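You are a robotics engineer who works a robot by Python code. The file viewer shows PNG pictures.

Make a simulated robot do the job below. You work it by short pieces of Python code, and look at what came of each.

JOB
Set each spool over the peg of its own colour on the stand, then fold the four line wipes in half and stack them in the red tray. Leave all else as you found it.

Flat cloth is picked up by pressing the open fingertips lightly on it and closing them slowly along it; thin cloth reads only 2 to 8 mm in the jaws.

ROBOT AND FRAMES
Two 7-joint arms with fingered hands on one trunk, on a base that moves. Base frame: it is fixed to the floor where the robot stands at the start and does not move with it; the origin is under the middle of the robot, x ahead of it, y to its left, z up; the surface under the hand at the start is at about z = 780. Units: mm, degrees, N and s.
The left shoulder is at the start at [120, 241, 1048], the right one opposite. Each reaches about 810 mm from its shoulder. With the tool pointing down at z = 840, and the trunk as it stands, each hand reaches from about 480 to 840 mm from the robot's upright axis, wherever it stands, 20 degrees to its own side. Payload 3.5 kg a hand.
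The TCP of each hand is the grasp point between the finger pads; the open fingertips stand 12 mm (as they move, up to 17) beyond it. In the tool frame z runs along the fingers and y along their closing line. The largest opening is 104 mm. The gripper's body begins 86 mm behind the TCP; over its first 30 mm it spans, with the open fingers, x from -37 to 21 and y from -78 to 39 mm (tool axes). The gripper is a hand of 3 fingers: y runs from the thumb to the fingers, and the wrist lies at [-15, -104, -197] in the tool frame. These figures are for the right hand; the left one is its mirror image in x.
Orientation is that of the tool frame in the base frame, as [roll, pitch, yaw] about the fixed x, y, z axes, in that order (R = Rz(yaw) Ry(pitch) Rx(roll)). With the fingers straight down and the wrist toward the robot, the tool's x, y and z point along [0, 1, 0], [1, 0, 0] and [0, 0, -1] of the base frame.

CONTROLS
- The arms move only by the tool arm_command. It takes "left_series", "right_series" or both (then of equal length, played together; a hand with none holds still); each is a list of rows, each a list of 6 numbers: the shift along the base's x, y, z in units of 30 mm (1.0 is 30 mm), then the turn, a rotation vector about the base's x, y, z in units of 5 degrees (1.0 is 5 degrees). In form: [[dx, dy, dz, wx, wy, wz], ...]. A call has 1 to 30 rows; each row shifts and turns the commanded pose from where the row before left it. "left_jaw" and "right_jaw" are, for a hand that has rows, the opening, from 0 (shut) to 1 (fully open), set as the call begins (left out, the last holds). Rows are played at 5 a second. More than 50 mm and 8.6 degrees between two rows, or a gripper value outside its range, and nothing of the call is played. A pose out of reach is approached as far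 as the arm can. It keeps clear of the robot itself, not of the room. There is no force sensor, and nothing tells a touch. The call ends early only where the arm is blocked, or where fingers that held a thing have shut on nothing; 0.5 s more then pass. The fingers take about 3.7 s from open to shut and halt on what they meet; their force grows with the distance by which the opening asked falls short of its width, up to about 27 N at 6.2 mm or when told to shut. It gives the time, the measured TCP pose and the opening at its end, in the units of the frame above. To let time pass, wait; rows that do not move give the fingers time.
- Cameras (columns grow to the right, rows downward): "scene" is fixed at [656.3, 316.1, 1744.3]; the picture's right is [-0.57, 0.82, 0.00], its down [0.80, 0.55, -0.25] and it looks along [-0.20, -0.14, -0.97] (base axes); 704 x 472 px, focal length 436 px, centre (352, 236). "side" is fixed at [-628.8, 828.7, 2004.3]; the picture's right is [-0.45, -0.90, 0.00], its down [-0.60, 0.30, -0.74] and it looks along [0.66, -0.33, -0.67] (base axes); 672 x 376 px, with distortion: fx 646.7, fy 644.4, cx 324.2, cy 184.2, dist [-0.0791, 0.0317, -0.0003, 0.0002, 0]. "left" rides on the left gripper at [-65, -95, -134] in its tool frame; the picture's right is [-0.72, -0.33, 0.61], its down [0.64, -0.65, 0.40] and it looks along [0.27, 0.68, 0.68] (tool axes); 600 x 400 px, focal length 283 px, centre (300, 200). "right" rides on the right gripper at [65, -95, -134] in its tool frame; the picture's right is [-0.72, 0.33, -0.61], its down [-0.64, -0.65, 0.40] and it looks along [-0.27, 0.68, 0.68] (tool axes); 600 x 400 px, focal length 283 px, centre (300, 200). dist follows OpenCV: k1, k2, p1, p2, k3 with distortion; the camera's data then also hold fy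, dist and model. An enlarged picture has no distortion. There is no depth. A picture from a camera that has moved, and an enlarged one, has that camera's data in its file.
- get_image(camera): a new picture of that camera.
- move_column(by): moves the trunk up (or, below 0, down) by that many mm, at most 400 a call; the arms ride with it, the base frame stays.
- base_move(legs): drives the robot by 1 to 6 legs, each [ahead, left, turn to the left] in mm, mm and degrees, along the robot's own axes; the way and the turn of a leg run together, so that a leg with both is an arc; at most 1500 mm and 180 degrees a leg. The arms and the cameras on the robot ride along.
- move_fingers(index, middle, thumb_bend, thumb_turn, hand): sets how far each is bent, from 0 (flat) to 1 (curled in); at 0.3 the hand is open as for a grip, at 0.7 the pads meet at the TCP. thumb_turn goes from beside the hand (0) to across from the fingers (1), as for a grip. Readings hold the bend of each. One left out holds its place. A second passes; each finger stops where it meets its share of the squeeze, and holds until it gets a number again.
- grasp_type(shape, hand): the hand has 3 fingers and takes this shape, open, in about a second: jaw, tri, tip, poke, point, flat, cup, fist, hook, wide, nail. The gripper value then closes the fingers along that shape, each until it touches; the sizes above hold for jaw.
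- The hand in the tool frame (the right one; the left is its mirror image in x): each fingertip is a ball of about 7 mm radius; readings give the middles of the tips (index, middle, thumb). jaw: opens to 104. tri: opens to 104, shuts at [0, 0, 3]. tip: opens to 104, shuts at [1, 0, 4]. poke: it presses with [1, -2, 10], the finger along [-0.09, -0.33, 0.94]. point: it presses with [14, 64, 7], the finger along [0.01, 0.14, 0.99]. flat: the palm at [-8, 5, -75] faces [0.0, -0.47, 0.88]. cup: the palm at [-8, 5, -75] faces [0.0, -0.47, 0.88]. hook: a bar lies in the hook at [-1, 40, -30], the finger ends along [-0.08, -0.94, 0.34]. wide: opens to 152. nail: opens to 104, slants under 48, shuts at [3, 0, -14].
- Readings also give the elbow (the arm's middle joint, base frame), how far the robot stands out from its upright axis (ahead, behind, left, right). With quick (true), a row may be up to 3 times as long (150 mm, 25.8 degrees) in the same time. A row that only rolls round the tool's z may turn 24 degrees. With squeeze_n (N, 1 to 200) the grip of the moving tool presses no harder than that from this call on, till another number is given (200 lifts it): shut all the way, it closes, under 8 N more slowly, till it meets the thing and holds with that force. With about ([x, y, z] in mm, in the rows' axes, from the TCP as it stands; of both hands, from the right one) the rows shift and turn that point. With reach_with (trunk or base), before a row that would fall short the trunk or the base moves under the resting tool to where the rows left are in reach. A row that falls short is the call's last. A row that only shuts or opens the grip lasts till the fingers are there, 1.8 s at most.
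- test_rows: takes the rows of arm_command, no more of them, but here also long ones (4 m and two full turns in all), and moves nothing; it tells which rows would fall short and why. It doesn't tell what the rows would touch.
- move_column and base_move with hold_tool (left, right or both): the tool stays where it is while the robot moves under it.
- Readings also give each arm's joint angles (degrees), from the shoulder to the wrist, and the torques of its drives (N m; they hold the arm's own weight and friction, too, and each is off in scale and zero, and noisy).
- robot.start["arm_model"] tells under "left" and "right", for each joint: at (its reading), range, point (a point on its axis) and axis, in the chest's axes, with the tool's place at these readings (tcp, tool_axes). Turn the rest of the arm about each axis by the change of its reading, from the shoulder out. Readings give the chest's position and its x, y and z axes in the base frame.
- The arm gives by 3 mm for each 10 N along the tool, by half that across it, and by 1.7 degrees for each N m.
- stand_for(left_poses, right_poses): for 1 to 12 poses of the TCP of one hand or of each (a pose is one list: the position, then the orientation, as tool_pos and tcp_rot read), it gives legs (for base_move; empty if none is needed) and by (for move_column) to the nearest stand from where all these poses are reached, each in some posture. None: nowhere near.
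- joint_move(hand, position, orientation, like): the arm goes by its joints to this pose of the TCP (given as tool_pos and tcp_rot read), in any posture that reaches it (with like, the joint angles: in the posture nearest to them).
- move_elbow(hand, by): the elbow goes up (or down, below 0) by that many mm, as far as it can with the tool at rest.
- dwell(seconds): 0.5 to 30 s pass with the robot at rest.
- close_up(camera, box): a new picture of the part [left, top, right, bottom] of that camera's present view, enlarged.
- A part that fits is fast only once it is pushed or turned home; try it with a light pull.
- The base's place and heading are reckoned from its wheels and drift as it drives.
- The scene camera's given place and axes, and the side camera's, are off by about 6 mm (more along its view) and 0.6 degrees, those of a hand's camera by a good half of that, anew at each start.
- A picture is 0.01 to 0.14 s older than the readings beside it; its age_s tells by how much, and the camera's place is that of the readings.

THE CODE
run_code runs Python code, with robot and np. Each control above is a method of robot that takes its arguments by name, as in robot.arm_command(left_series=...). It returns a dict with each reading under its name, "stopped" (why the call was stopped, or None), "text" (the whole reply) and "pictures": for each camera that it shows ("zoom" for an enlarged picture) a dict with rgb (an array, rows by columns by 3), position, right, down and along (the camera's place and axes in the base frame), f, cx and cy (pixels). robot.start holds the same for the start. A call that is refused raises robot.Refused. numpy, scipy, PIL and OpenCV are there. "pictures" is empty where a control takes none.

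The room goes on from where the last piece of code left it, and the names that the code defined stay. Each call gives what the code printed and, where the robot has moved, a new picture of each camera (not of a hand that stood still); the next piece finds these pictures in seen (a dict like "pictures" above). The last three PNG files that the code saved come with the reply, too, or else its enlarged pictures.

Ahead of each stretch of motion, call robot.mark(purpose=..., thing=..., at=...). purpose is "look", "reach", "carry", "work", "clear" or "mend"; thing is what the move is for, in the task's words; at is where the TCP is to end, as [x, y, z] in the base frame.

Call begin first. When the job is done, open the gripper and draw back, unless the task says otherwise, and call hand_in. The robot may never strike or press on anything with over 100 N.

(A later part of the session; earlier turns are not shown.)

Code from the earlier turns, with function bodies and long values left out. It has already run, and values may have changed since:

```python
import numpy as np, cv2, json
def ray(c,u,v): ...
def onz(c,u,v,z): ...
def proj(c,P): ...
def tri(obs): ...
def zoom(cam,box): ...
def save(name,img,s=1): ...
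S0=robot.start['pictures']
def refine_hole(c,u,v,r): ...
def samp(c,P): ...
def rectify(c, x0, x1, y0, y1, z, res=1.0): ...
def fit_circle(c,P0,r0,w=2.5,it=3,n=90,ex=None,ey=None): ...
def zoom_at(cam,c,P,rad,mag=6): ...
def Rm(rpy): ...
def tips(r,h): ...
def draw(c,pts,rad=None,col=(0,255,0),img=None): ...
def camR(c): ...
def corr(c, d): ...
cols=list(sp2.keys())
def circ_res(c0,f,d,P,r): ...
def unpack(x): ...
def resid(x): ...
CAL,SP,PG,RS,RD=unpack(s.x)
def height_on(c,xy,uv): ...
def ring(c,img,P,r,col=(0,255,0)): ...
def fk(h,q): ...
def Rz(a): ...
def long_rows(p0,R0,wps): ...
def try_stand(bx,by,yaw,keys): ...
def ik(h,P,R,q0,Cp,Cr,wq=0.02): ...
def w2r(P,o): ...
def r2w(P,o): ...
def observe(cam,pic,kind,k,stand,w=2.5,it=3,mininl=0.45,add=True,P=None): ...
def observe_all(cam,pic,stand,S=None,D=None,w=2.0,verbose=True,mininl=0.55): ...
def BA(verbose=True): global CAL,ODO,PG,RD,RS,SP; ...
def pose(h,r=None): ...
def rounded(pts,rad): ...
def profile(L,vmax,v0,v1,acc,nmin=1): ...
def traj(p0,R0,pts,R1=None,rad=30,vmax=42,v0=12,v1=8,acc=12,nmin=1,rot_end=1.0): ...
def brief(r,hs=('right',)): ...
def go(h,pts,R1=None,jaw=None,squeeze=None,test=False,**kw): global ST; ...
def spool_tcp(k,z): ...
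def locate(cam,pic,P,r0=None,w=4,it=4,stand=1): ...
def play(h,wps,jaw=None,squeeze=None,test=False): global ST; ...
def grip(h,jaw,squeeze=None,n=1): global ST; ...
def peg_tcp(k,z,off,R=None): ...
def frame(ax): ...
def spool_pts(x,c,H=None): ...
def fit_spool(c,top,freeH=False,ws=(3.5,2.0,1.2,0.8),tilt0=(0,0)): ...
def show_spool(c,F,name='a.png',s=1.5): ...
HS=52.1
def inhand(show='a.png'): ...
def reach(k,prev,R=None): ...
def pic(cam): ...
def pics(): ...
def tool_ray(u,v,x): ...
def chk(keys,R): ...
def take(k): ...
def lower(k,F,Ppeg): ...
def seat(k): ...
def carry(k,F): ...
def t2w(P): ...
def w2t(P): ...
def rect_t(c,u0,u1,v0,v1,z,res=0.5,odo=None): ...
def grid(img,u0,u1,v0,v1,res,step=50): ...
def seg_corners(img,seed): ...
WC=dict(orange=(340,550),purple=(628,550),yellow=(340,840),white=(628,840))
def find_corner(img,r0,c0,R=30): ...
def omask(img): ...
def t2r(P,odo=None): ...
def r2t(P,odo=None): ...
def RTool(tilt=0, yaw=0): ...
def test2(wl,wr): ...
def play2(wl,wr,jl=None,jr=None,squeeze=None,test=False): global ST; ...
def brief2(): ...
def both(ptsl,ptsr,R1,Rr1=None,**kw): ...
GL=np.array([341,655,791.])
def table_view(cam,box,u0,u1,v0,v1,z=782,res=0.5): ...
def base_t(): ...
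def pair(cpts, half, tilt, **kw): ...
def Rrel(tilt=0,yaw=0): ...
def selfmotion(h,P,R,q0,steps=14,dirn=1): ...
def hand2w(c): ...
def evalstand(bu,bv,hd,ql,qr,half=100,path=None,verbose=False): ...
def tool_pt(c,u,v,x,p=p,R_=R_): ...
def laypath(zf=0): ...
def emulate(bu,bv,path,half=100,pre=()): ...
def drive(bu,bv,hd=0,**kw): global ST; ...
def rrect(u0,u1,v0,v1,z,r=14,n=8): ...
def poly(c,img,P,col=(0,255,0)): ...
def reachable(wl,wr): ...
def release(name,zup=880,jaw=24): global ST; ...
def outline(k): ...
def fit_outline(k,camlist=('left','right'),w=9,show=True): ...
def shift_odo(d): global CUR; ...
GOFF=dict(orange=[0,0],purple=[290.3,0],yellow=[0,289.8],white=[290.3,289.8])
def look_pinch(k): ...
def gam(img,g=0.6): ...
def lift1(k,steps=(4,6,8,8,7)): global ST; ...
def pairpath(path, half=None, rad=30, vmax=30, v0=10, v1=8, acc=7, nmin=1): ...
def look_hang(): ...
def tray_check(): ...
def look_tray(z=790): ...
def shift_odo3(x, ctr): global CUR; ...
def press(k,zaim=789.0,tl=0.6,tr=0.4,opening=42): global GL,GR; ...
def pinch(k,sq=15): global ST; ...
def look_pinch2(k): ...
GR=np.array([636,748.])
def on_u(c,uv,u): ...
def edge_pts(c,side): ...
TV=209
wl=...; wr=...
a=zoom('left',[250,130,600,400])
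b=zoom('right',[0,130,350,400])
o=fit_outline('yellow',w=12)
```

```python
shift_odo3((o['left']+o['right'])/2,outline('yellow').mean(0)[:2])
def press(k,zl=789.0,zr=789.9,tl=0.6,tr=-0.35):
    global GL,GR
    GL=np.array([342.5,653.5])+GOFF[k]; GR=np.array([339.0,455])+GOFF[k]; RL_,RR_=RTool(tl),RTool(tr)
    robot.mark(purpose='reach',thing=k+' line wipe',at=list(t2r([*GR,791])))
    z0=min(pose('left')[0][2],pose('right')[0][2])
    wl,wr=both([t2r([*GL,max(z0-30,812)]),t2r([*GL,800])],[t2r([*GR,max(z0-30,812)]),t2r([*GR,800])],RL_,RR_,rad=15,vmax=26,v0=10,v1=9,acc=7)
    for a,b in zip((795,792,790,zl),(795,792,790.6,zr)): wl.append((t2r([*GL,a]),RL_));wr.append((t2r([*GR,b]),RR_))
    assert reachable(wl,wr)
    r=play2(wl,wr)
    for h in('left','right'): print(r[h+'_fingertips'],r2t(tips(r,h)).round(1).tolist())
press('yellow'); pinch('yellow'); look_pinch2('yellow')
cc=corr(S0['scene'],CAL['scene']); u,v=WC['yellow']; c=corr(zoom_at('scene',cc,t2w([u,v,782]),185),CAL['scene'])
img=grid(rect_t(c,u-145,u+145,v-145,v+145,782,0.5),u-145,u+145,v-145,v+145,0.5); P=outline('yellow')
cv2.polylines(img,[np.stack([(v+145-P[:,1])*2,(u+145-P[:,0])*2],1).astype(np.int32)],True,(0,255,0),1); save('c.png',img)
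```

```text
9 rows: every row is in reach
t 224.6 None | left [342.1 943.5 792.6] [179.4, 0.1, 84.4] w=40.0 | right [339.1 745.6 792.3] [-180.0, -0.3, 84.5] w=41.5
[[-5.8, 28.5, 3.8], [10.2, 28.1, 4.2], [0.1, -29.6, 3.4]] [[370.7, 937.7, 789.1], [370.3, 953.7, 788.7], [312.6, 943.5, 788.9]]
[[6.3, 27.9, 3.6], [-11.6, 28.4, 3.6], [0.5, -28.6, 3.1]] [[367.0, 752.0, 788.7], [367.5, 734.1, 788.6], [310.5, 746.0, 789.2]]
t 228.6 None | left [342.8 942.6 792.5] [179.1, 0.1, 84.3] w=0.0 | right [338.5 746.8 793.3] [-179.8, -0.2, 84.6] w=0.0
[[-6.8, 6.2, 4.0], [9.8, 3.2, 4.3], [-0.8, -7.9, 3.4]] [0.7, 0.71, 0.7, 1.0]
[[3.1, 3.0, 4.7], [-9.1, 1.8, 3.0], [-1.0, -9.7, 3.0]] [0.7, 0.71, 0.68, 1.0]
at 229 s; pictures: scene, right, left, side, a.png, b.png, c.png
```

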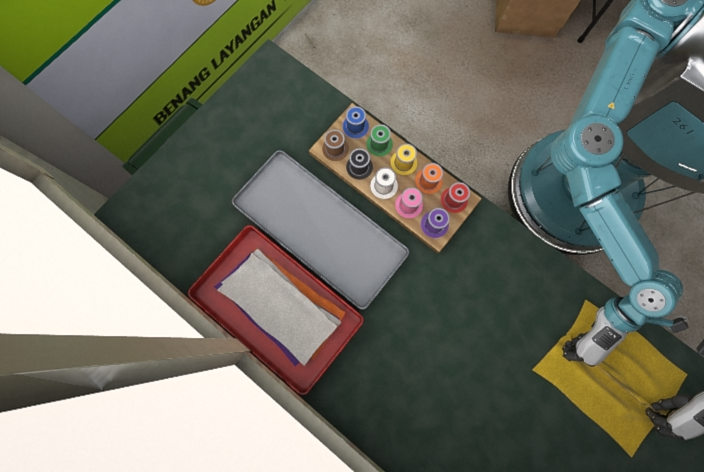

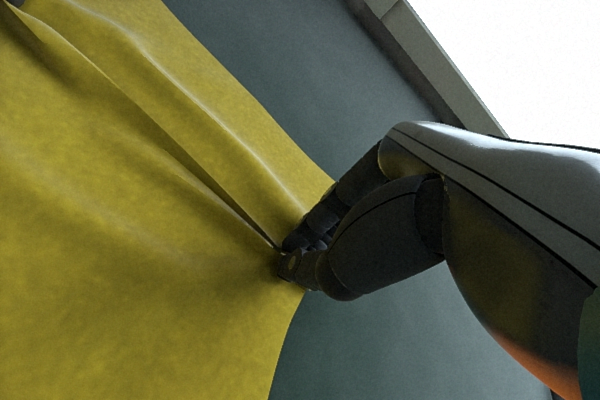

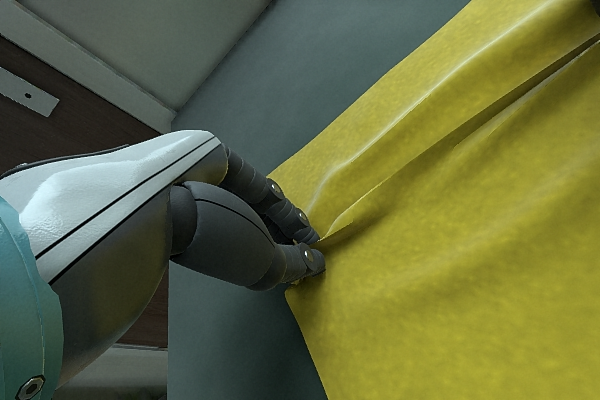

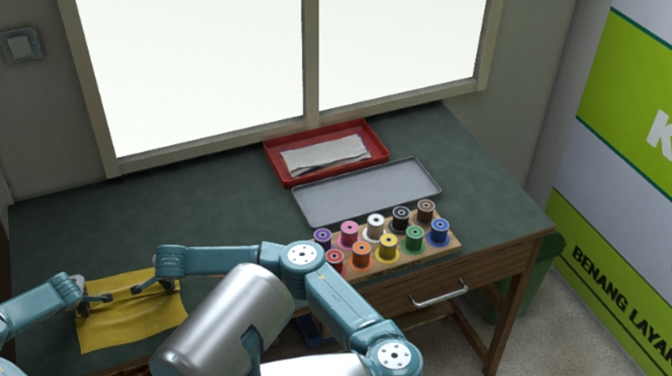

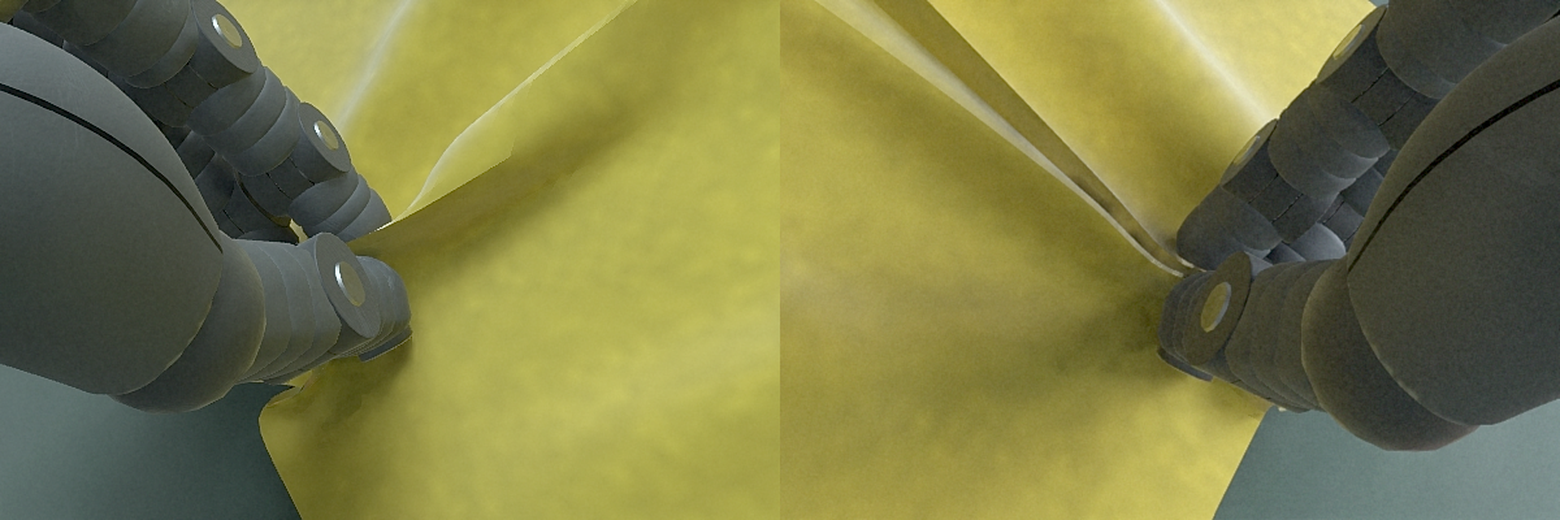

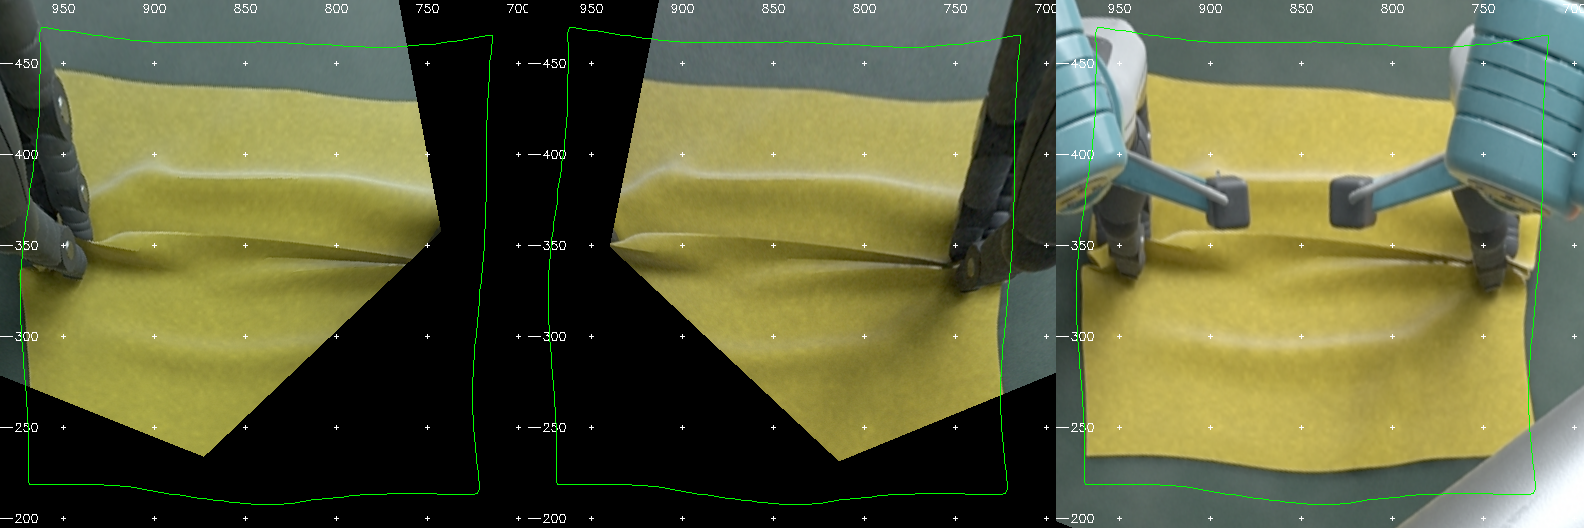

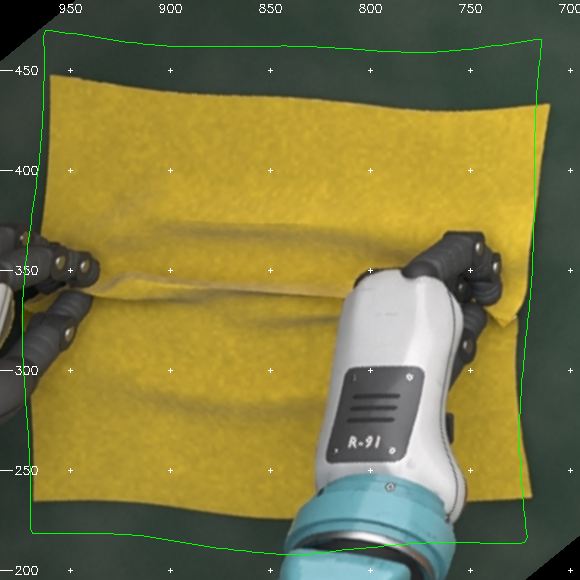

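```python
lift1('yellow',steps=(5,7,9,10,9))
```

```text
t 230.0 None | left [342.4 944.  828.6] [179.3, 0.1, 84.4] w=0.0 | right [338.9 746.1 829.7] [-179.6, 0.0, 84.5] w=0.0
[[-6.4, 5.9, 3.6], [9.7, 2.4, 2.2], [-1.3, -6.6, 3.2]] [0.71, 0.71, 0.7, 1.0]
[[3.1, 3.0, 4.7], [-9.1, 1.8, 3.0], [-1.0, -9.7, 3.0]] [0.7, 0.71, 0.68, 1.0]
at 230 s; pictures: scene, right, left, side, a.png, b.png
```

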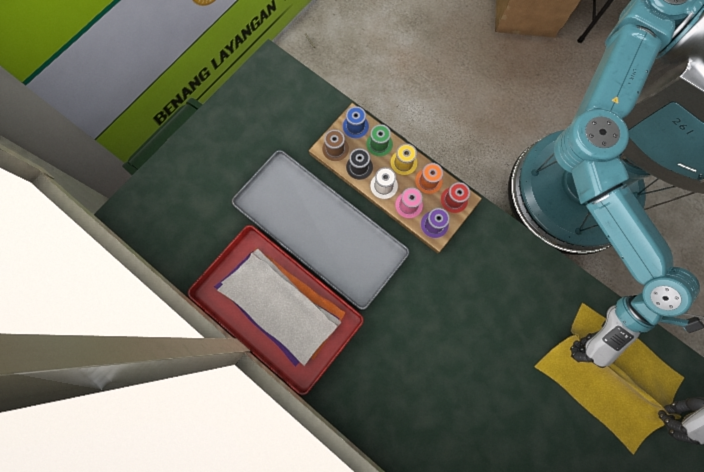

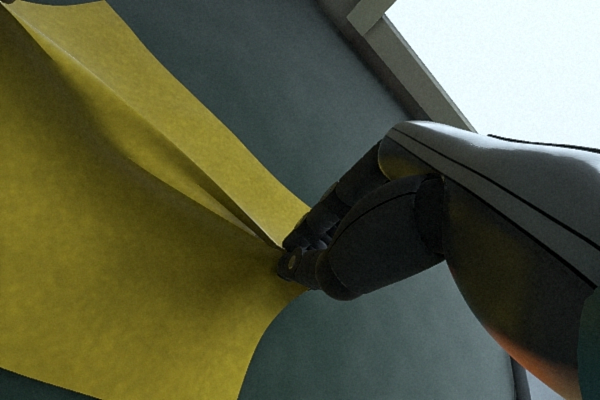

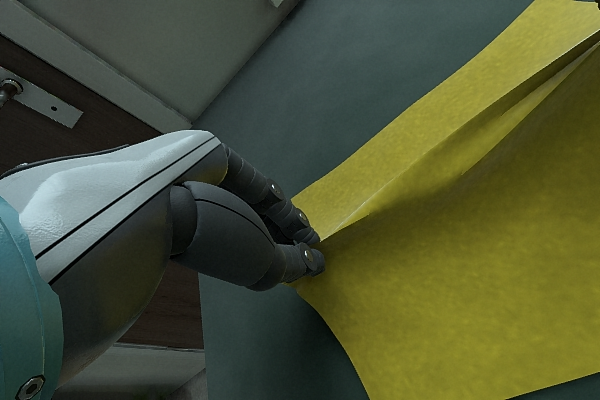

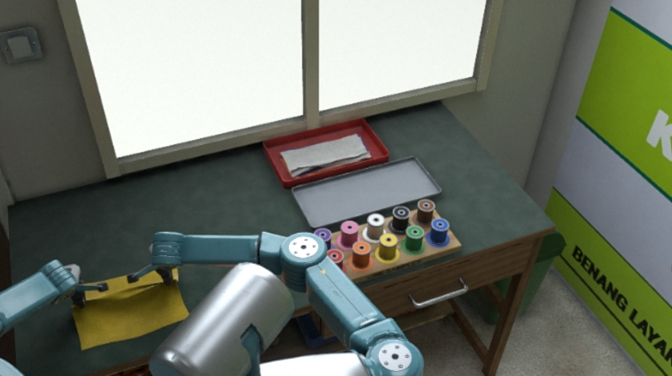

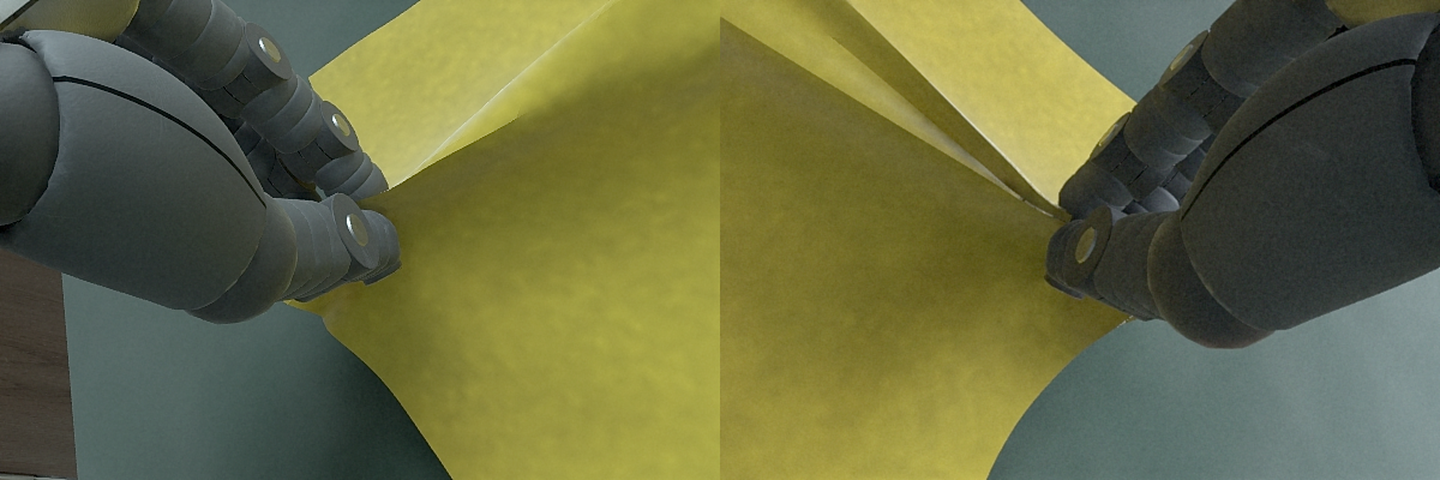

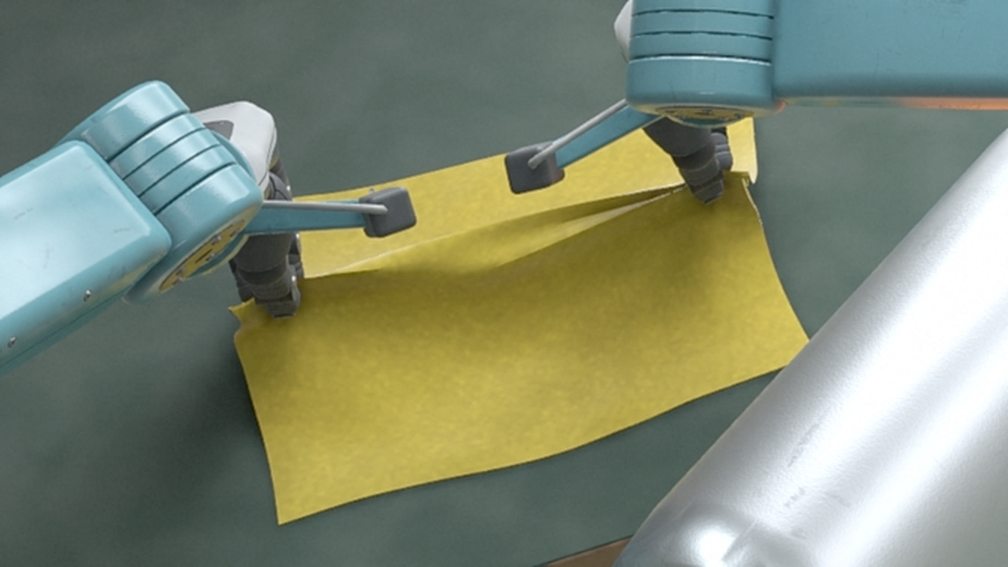

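```python
HALF=99
wl,wr=pairpath([([341,845,910],5,(1,0)),([383,845,968],14,(0,0))],rad=25,vmax=26,v0=10,v1=8,acc=6)
assert reachable(wl,wr)
r=play2(wl,wr)
robot.mark(purpose='carry',thing='yellow line wipe',at=list(t2r([630,108,822])))
r=drive(-44,42)
tray_check(); csd=look_hang()
save('c.png',gam(np.hstack([pic('left')['rgb'],pic('right')['rgb']]),0.7),1.3)
```

```text
9 rows: every row is in reach
t 232.2 None | left [382.8 944.2 967. ] [166.1, 0.1, 84.4] w=0.0 | right [382.9 746.1 967.2] [165.9, 0.2, 84.0] w=0.0
t 236.3 None | left [660.7 303.3 967.4] [166.0, 0.1, 83.3] w=0.0 | right [657.1 105.1 967.1] [166.0, 0.1, 82.8] w=0.0
base (array([-49.05760642,  47.96092187]), np.float64(-0.2930166122795719))
at 237 s; pictures: scene, right, left, side, a.png, b.png, c.png
```

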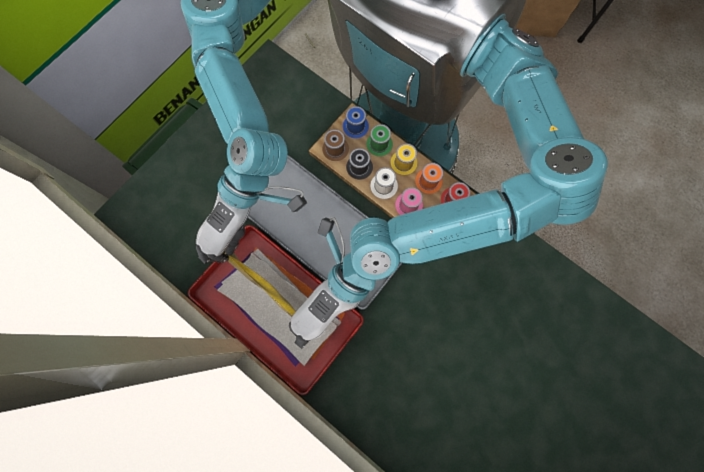

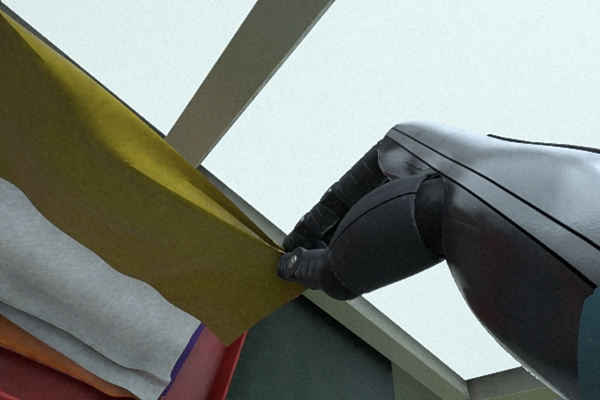

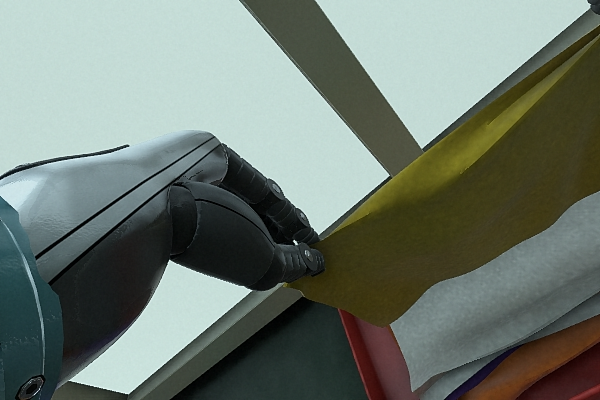

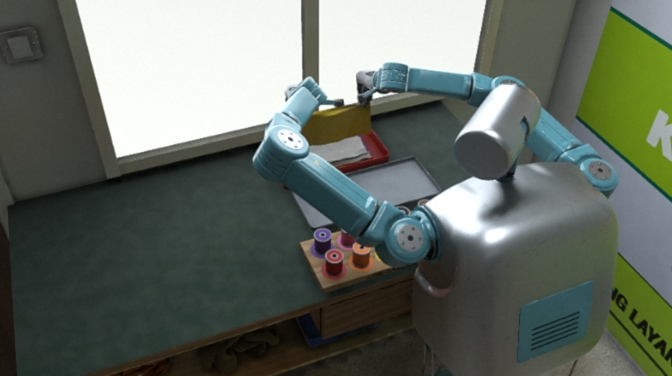

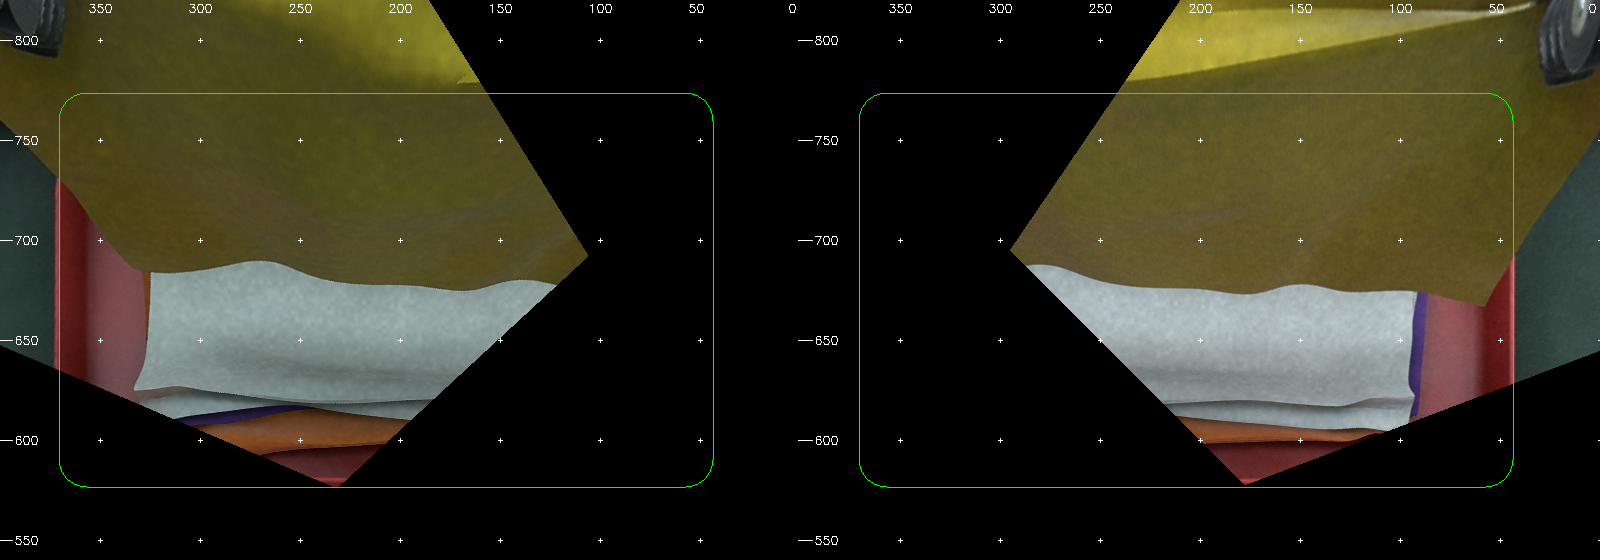

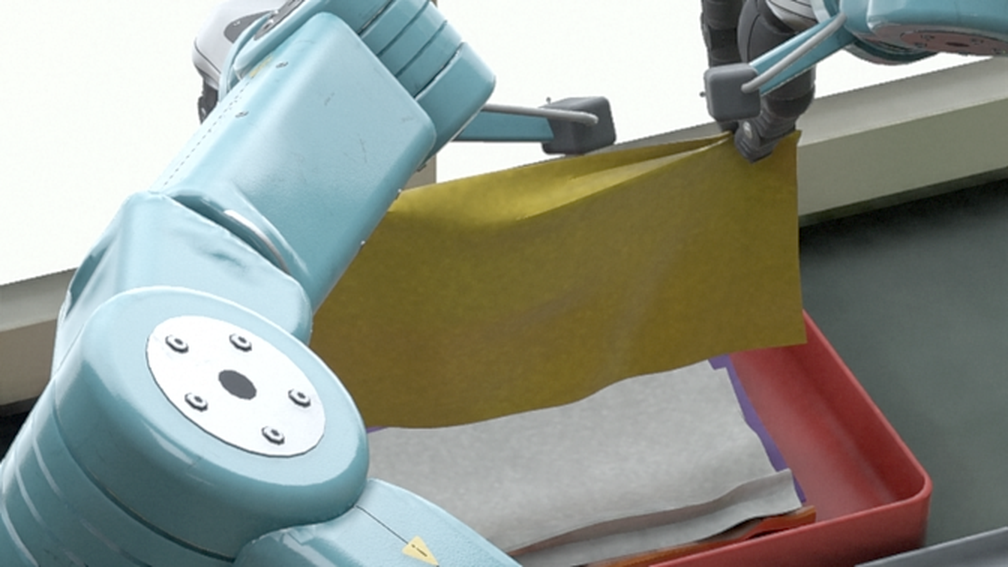

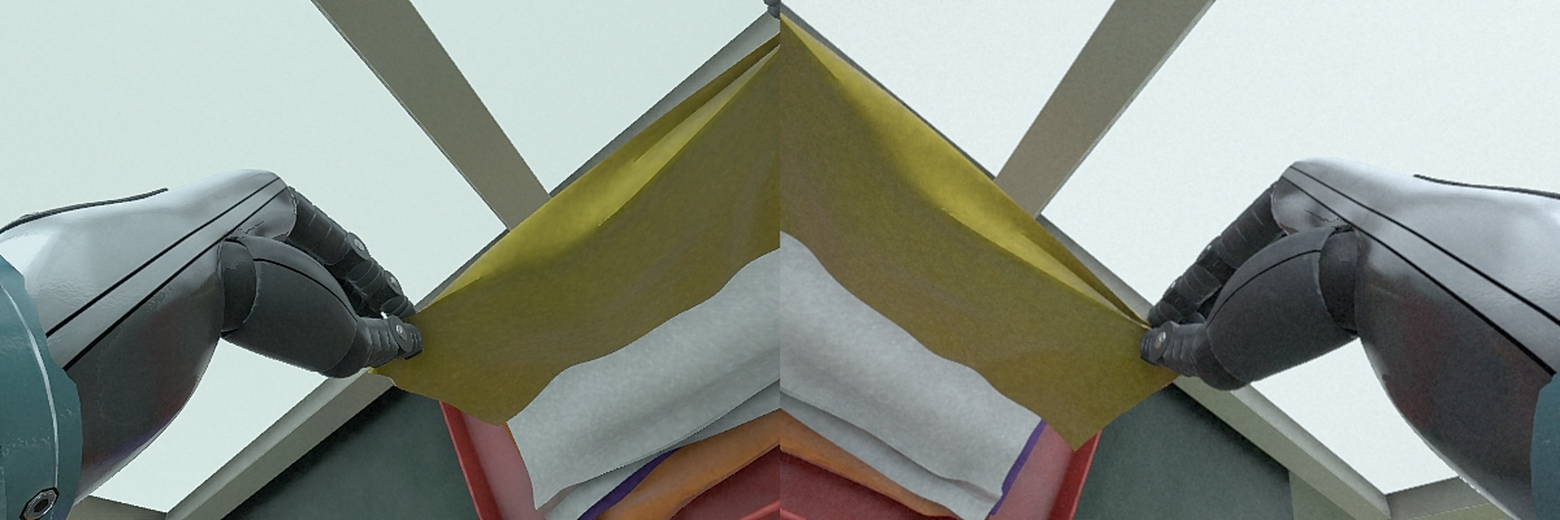

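```python
shift_odo([2.5,1.5])
cR=hand2w(corr(seen['right'],CAL['right'])); cL=hand2w(corr(seen['left'],CAL['left']))
p,e=tri([(csd,806/1.5,343/1.5),(cR,228,348)]);pr_=w2t(p);print(pr_.round(1),np.round(e,1))
for u in (650,657,664): print(on_u(cL,(387,327),u))
brief2()
TV=210
path=[([742,TV,958],26,(-1,0)),([752,TV,925],28,(-1,0)),([718,TV,902],25,(-1,0)),([672,TV,859],19,(-1,0)),([632,TV,823],14,(-1,0))]
wl,wr=pairpath(path,rad=[30,14,20,20],vmax=26,v1=7,acc=6)
ok=reachable(wl,wr)
```

```text
[644.2  73.7 853.4] [1.3 1.3]
[650.  309.8 864.3]
[657.  313.9 852.1]
[664.  318.  839.9]
t 236.3 None | left [658.2 301.8 967.4] [166.0, 0.1, 83.3] w=0.0 | right [654.6 103.5 967.1] [166.0, 0.1, 82.8] w=0.0
14 rows: every row is in reach
at 237 s; pictures: scene, side
```

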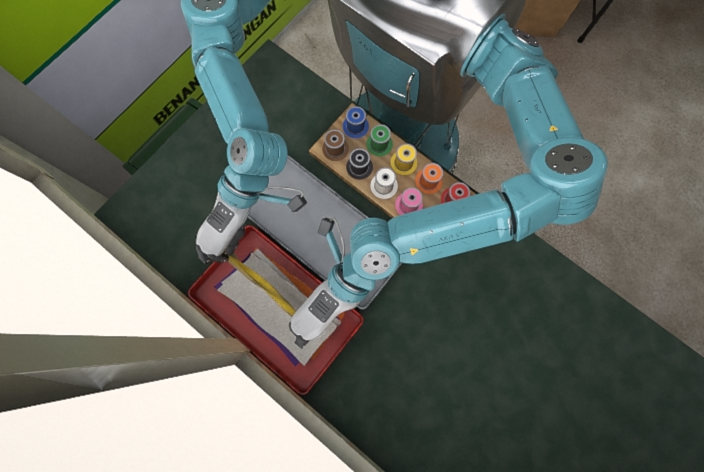

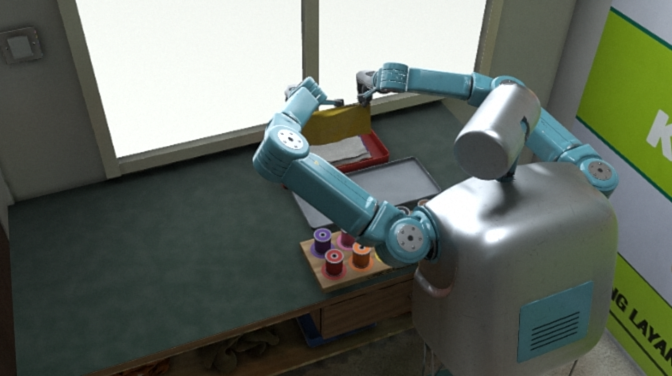

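```python
TV=212.5
path=[([742,TV,958],26,(-1,0)),([751,TV,924],28,(-1,0)),([717,TV,901],25,(-1,0)),([672,TV,858],19,(-1,0)),([631,TV,823],14,(-1,0))]
wl,wr=pairpath(path,rad=[30,14,20,20],vmax=26,v1=7,acc=6)
assert reachable(wl,wr)
r=play2(wl,wr)
look_tray(802)
```

```text
14 rows: every row is in reach
t 240.4 None | left [630.2 311.  822.8] [165.8, -0.1, 84.3] w=0.0 | right [631.7 113.3 823.3] [165.7, -0.1, 84.2] w=0.0
at 240 s; pictures: scene, right, left, side, a.png, b.png, c.png
```

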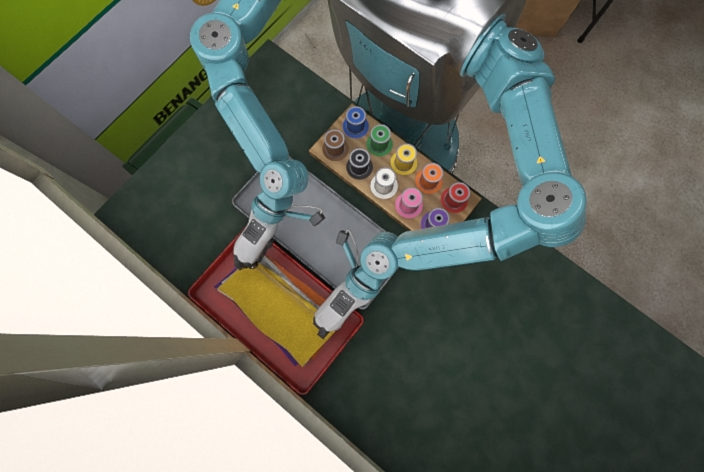

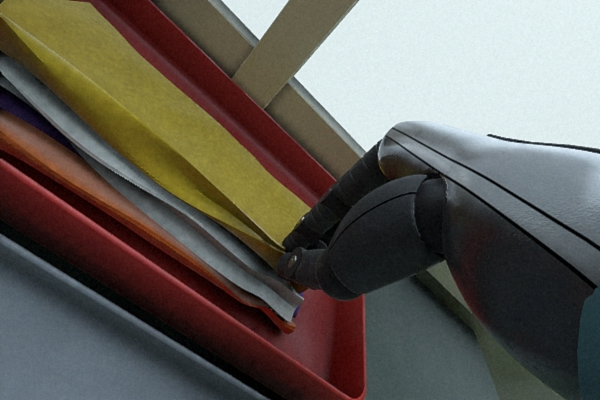

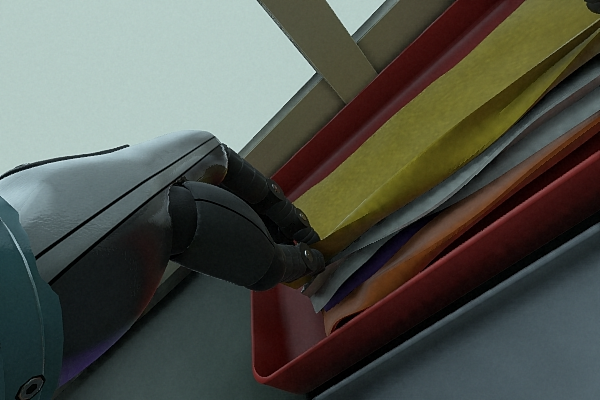

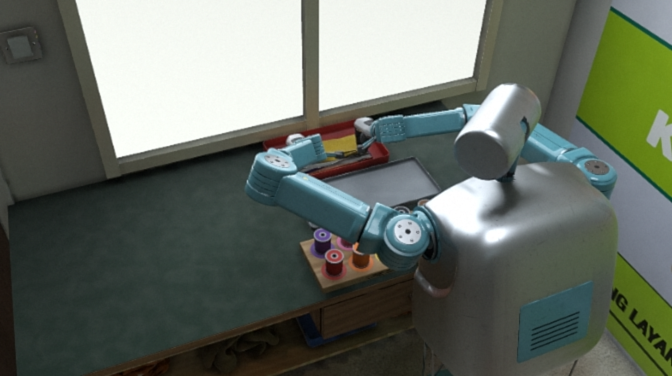

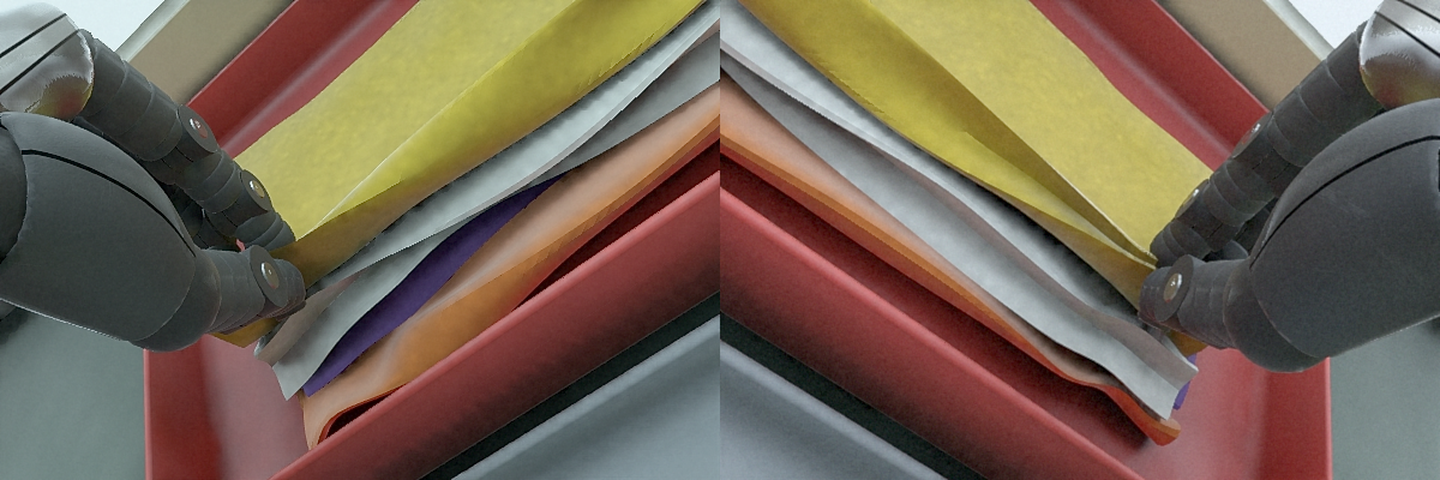

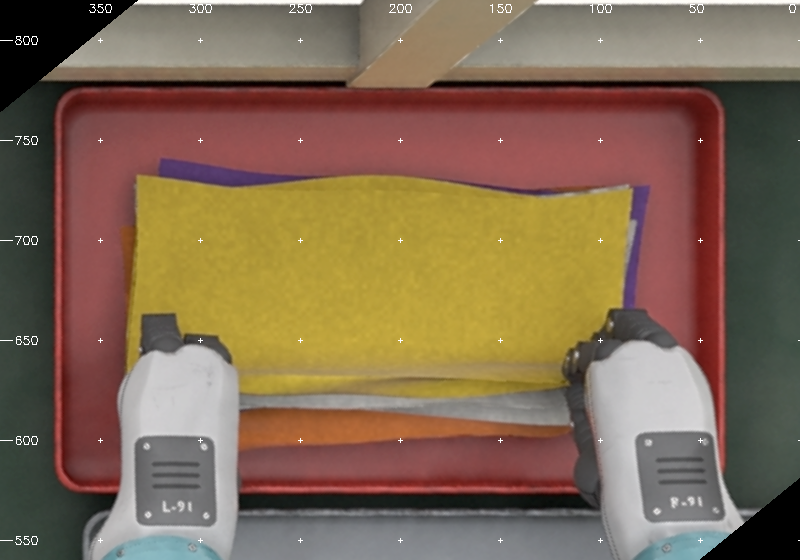

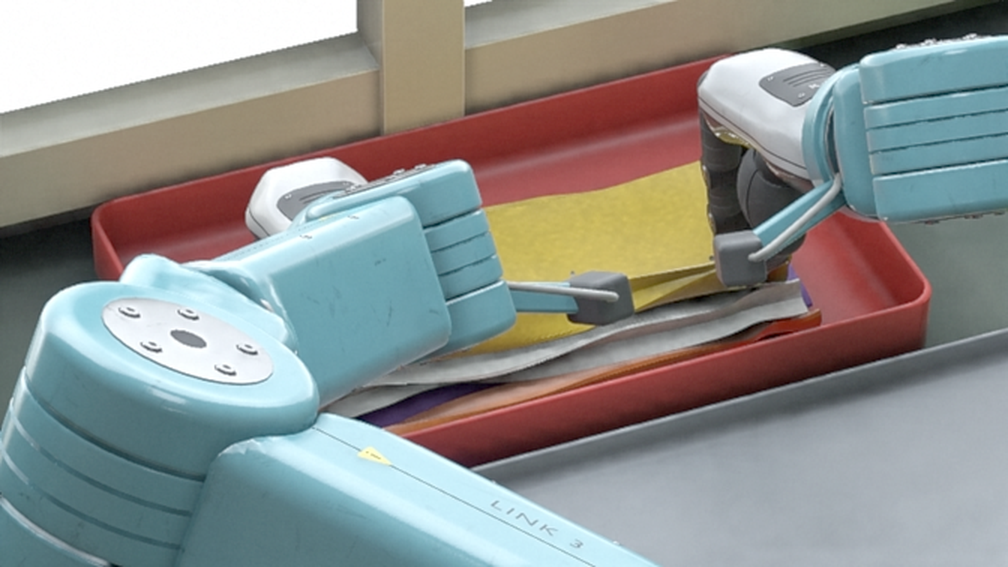

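```python
release('yellow',zup=950,jaw=26)
wl,wr=pairpath([([624,TV,835],12),([618,TV,858],9),([600,TV+8,915],6),([560,TV+20,950],4)],half=104,rad=[10,20,30],vmax=26,v0=6,v1=8,acc=4)
assert reachable(wl,wr)
r=play2(wl,wr,jl=1,jr=1)
a=zoom('left',[250,50,600,400]);b=zoom('right',[0,50,350,400]);save('a.png',gam(np.hstack([a['rgb'],b['rgb']]),0.7),1.3)
save('b.png',gam(table_view('scene',[180,215,372,402],540,820,0,400,804),0.8))
save('c.png',gam(zoom('side',[255,110,395,195])['rgb'],0.7),1.5)
```

```text
t 242.0 None | left [630.4 311.3 823. ] [165.8, -0.1, 84.3] w=24.7 | right [631.7 113.3 823.4] [165.8, -0.1, 84.2] w=23.8
11 rows: every row is in reach
t 244.7 None | left [559.3 336.5 950.1] [176.0, 0.0, 84.2] w=103.0 | right [559.9 128.5 949.5] [176.0, 0.1, 84.4] w=96.6
at 246 s; pictures: scene, right, left, side, a.png, b.png, c.png
```

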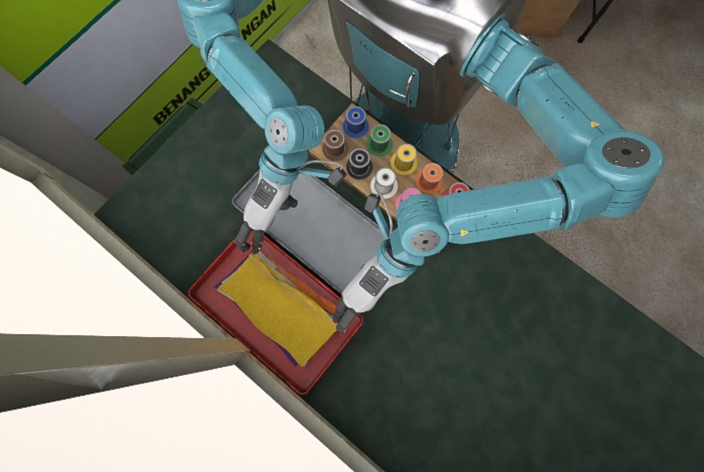

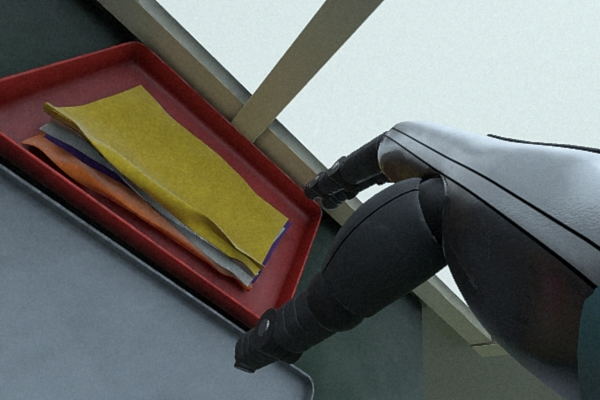

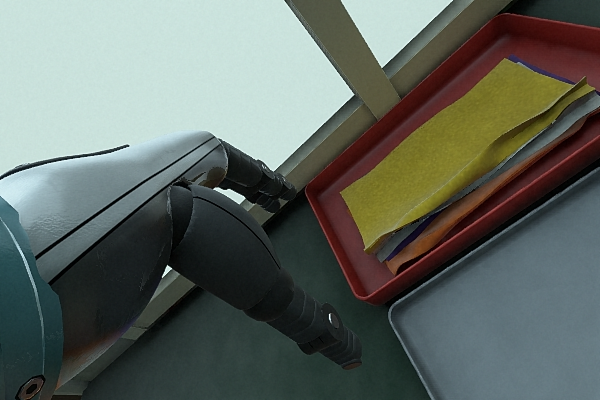

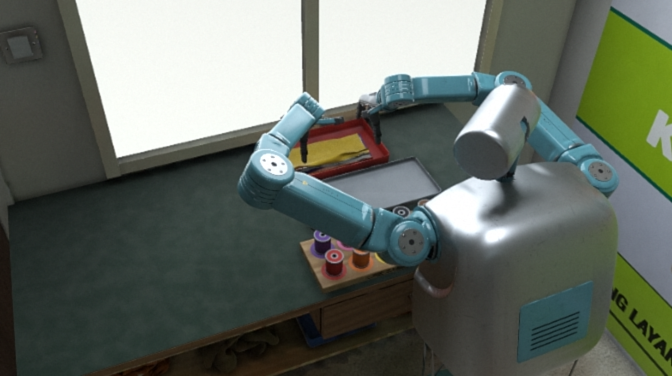

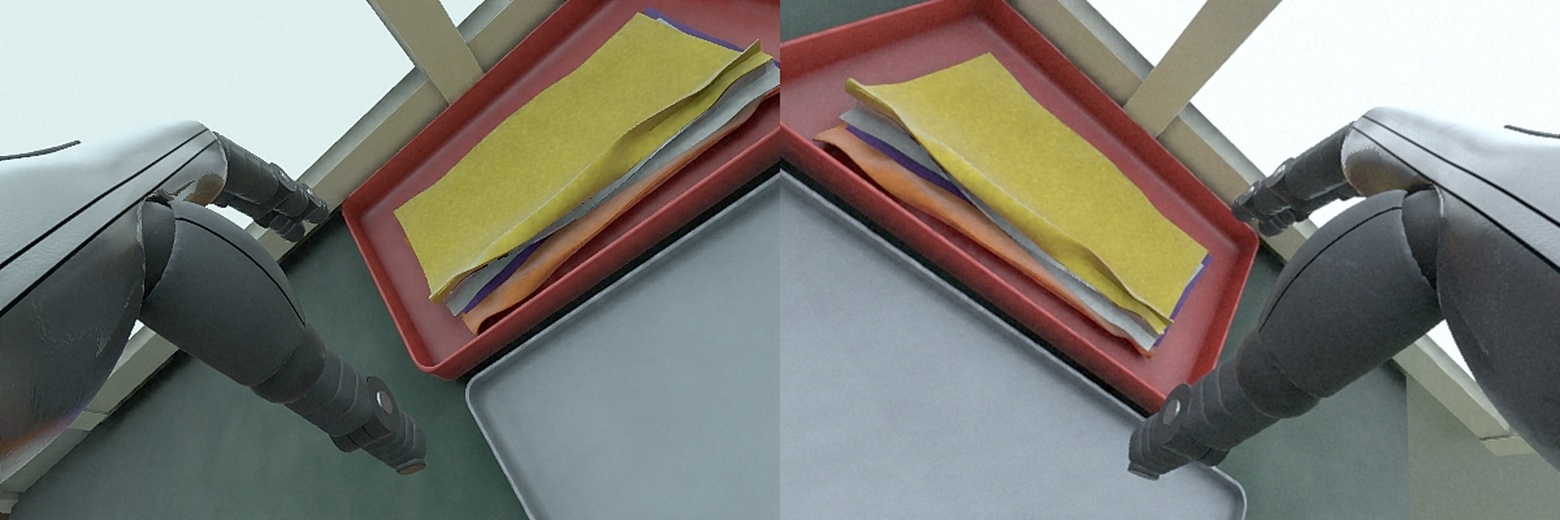

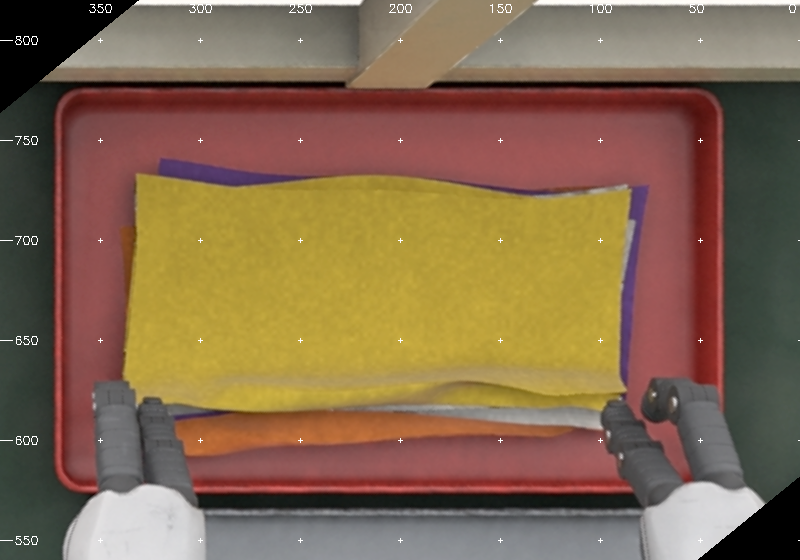

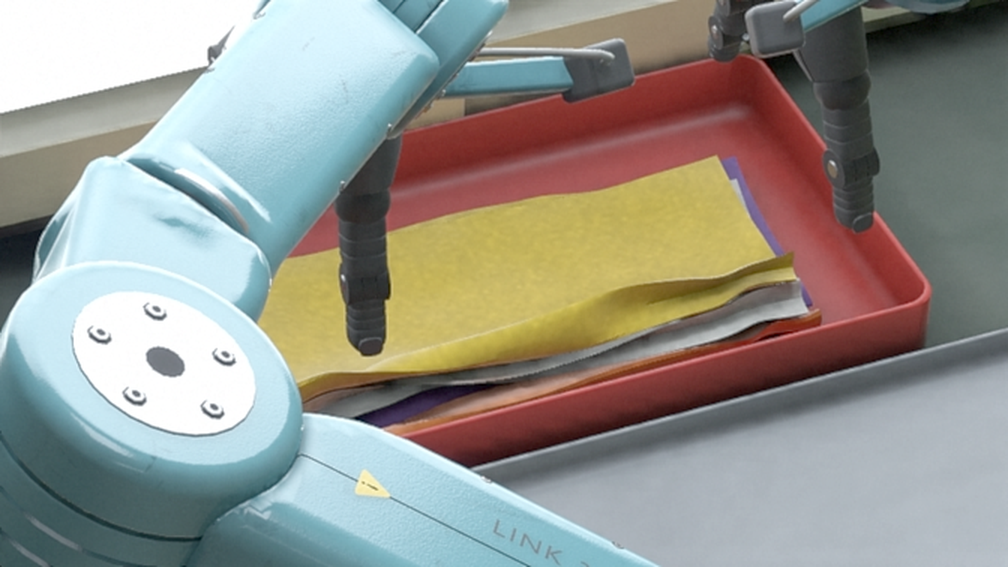

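```python
for k in cols:
    P=PG[k]+[0,0,HS]; s=k
    for cam in('scene','side'):
        f=locate(cam,S0[cam],P,w=1.8)
        if f and f['inl']>0.5: s+=f"  {cam}: off {(f['W']-P)[:2].round(1)} r={f['r']:.1f} fit={f['inl']:.2f}"
    print(s)
save('a.png',zoom('scene',[300,90,490,260])['rgb'],1.4)
save('b.png',gam(zoom('right',[10,70,310,310])['rgb'],0.7),1.8)
```

```text
black  scene: off [ 0.7 -0.5] r=19.1 fit=1.00  side: off [ 0.1 -0.2] r=19.1 fit=0.87
red  scene: off [ 0.5 -0.8] r=19.0 fit=0.68  side: off [-0.2 -0.5] r=19.1 fit=1.00
white  scene: off [-0.  -0.8] r=19.2 fit=1.00
purple  side: off [ 0.4 -0.3] r=19.1 fit=0.76
green  scene: off [ 0.7 -0.8] r=19.1 fit=1.00
pink  scene: off [ 0.3 -0.6] r=19.1 fit=0.64
orange  scene: off [ 1.2 -0. ] r=19.1 fit=1.00  side: off [0.5 0.1] r=19.3 fit=0.57
blue  scene: off [0.7 0.2] r=19.1 fit=1.00
brown  scene: off [ 0.9 -0.4] r=19.1 fit=1.00  side: off [ 0.2 -0.1] r=19.3 fit=0.53
yellow  scene: off [ 0.9 -0.1] r=19.2 fit=1.00
at 253 s; pictures: a.png, b.png
```

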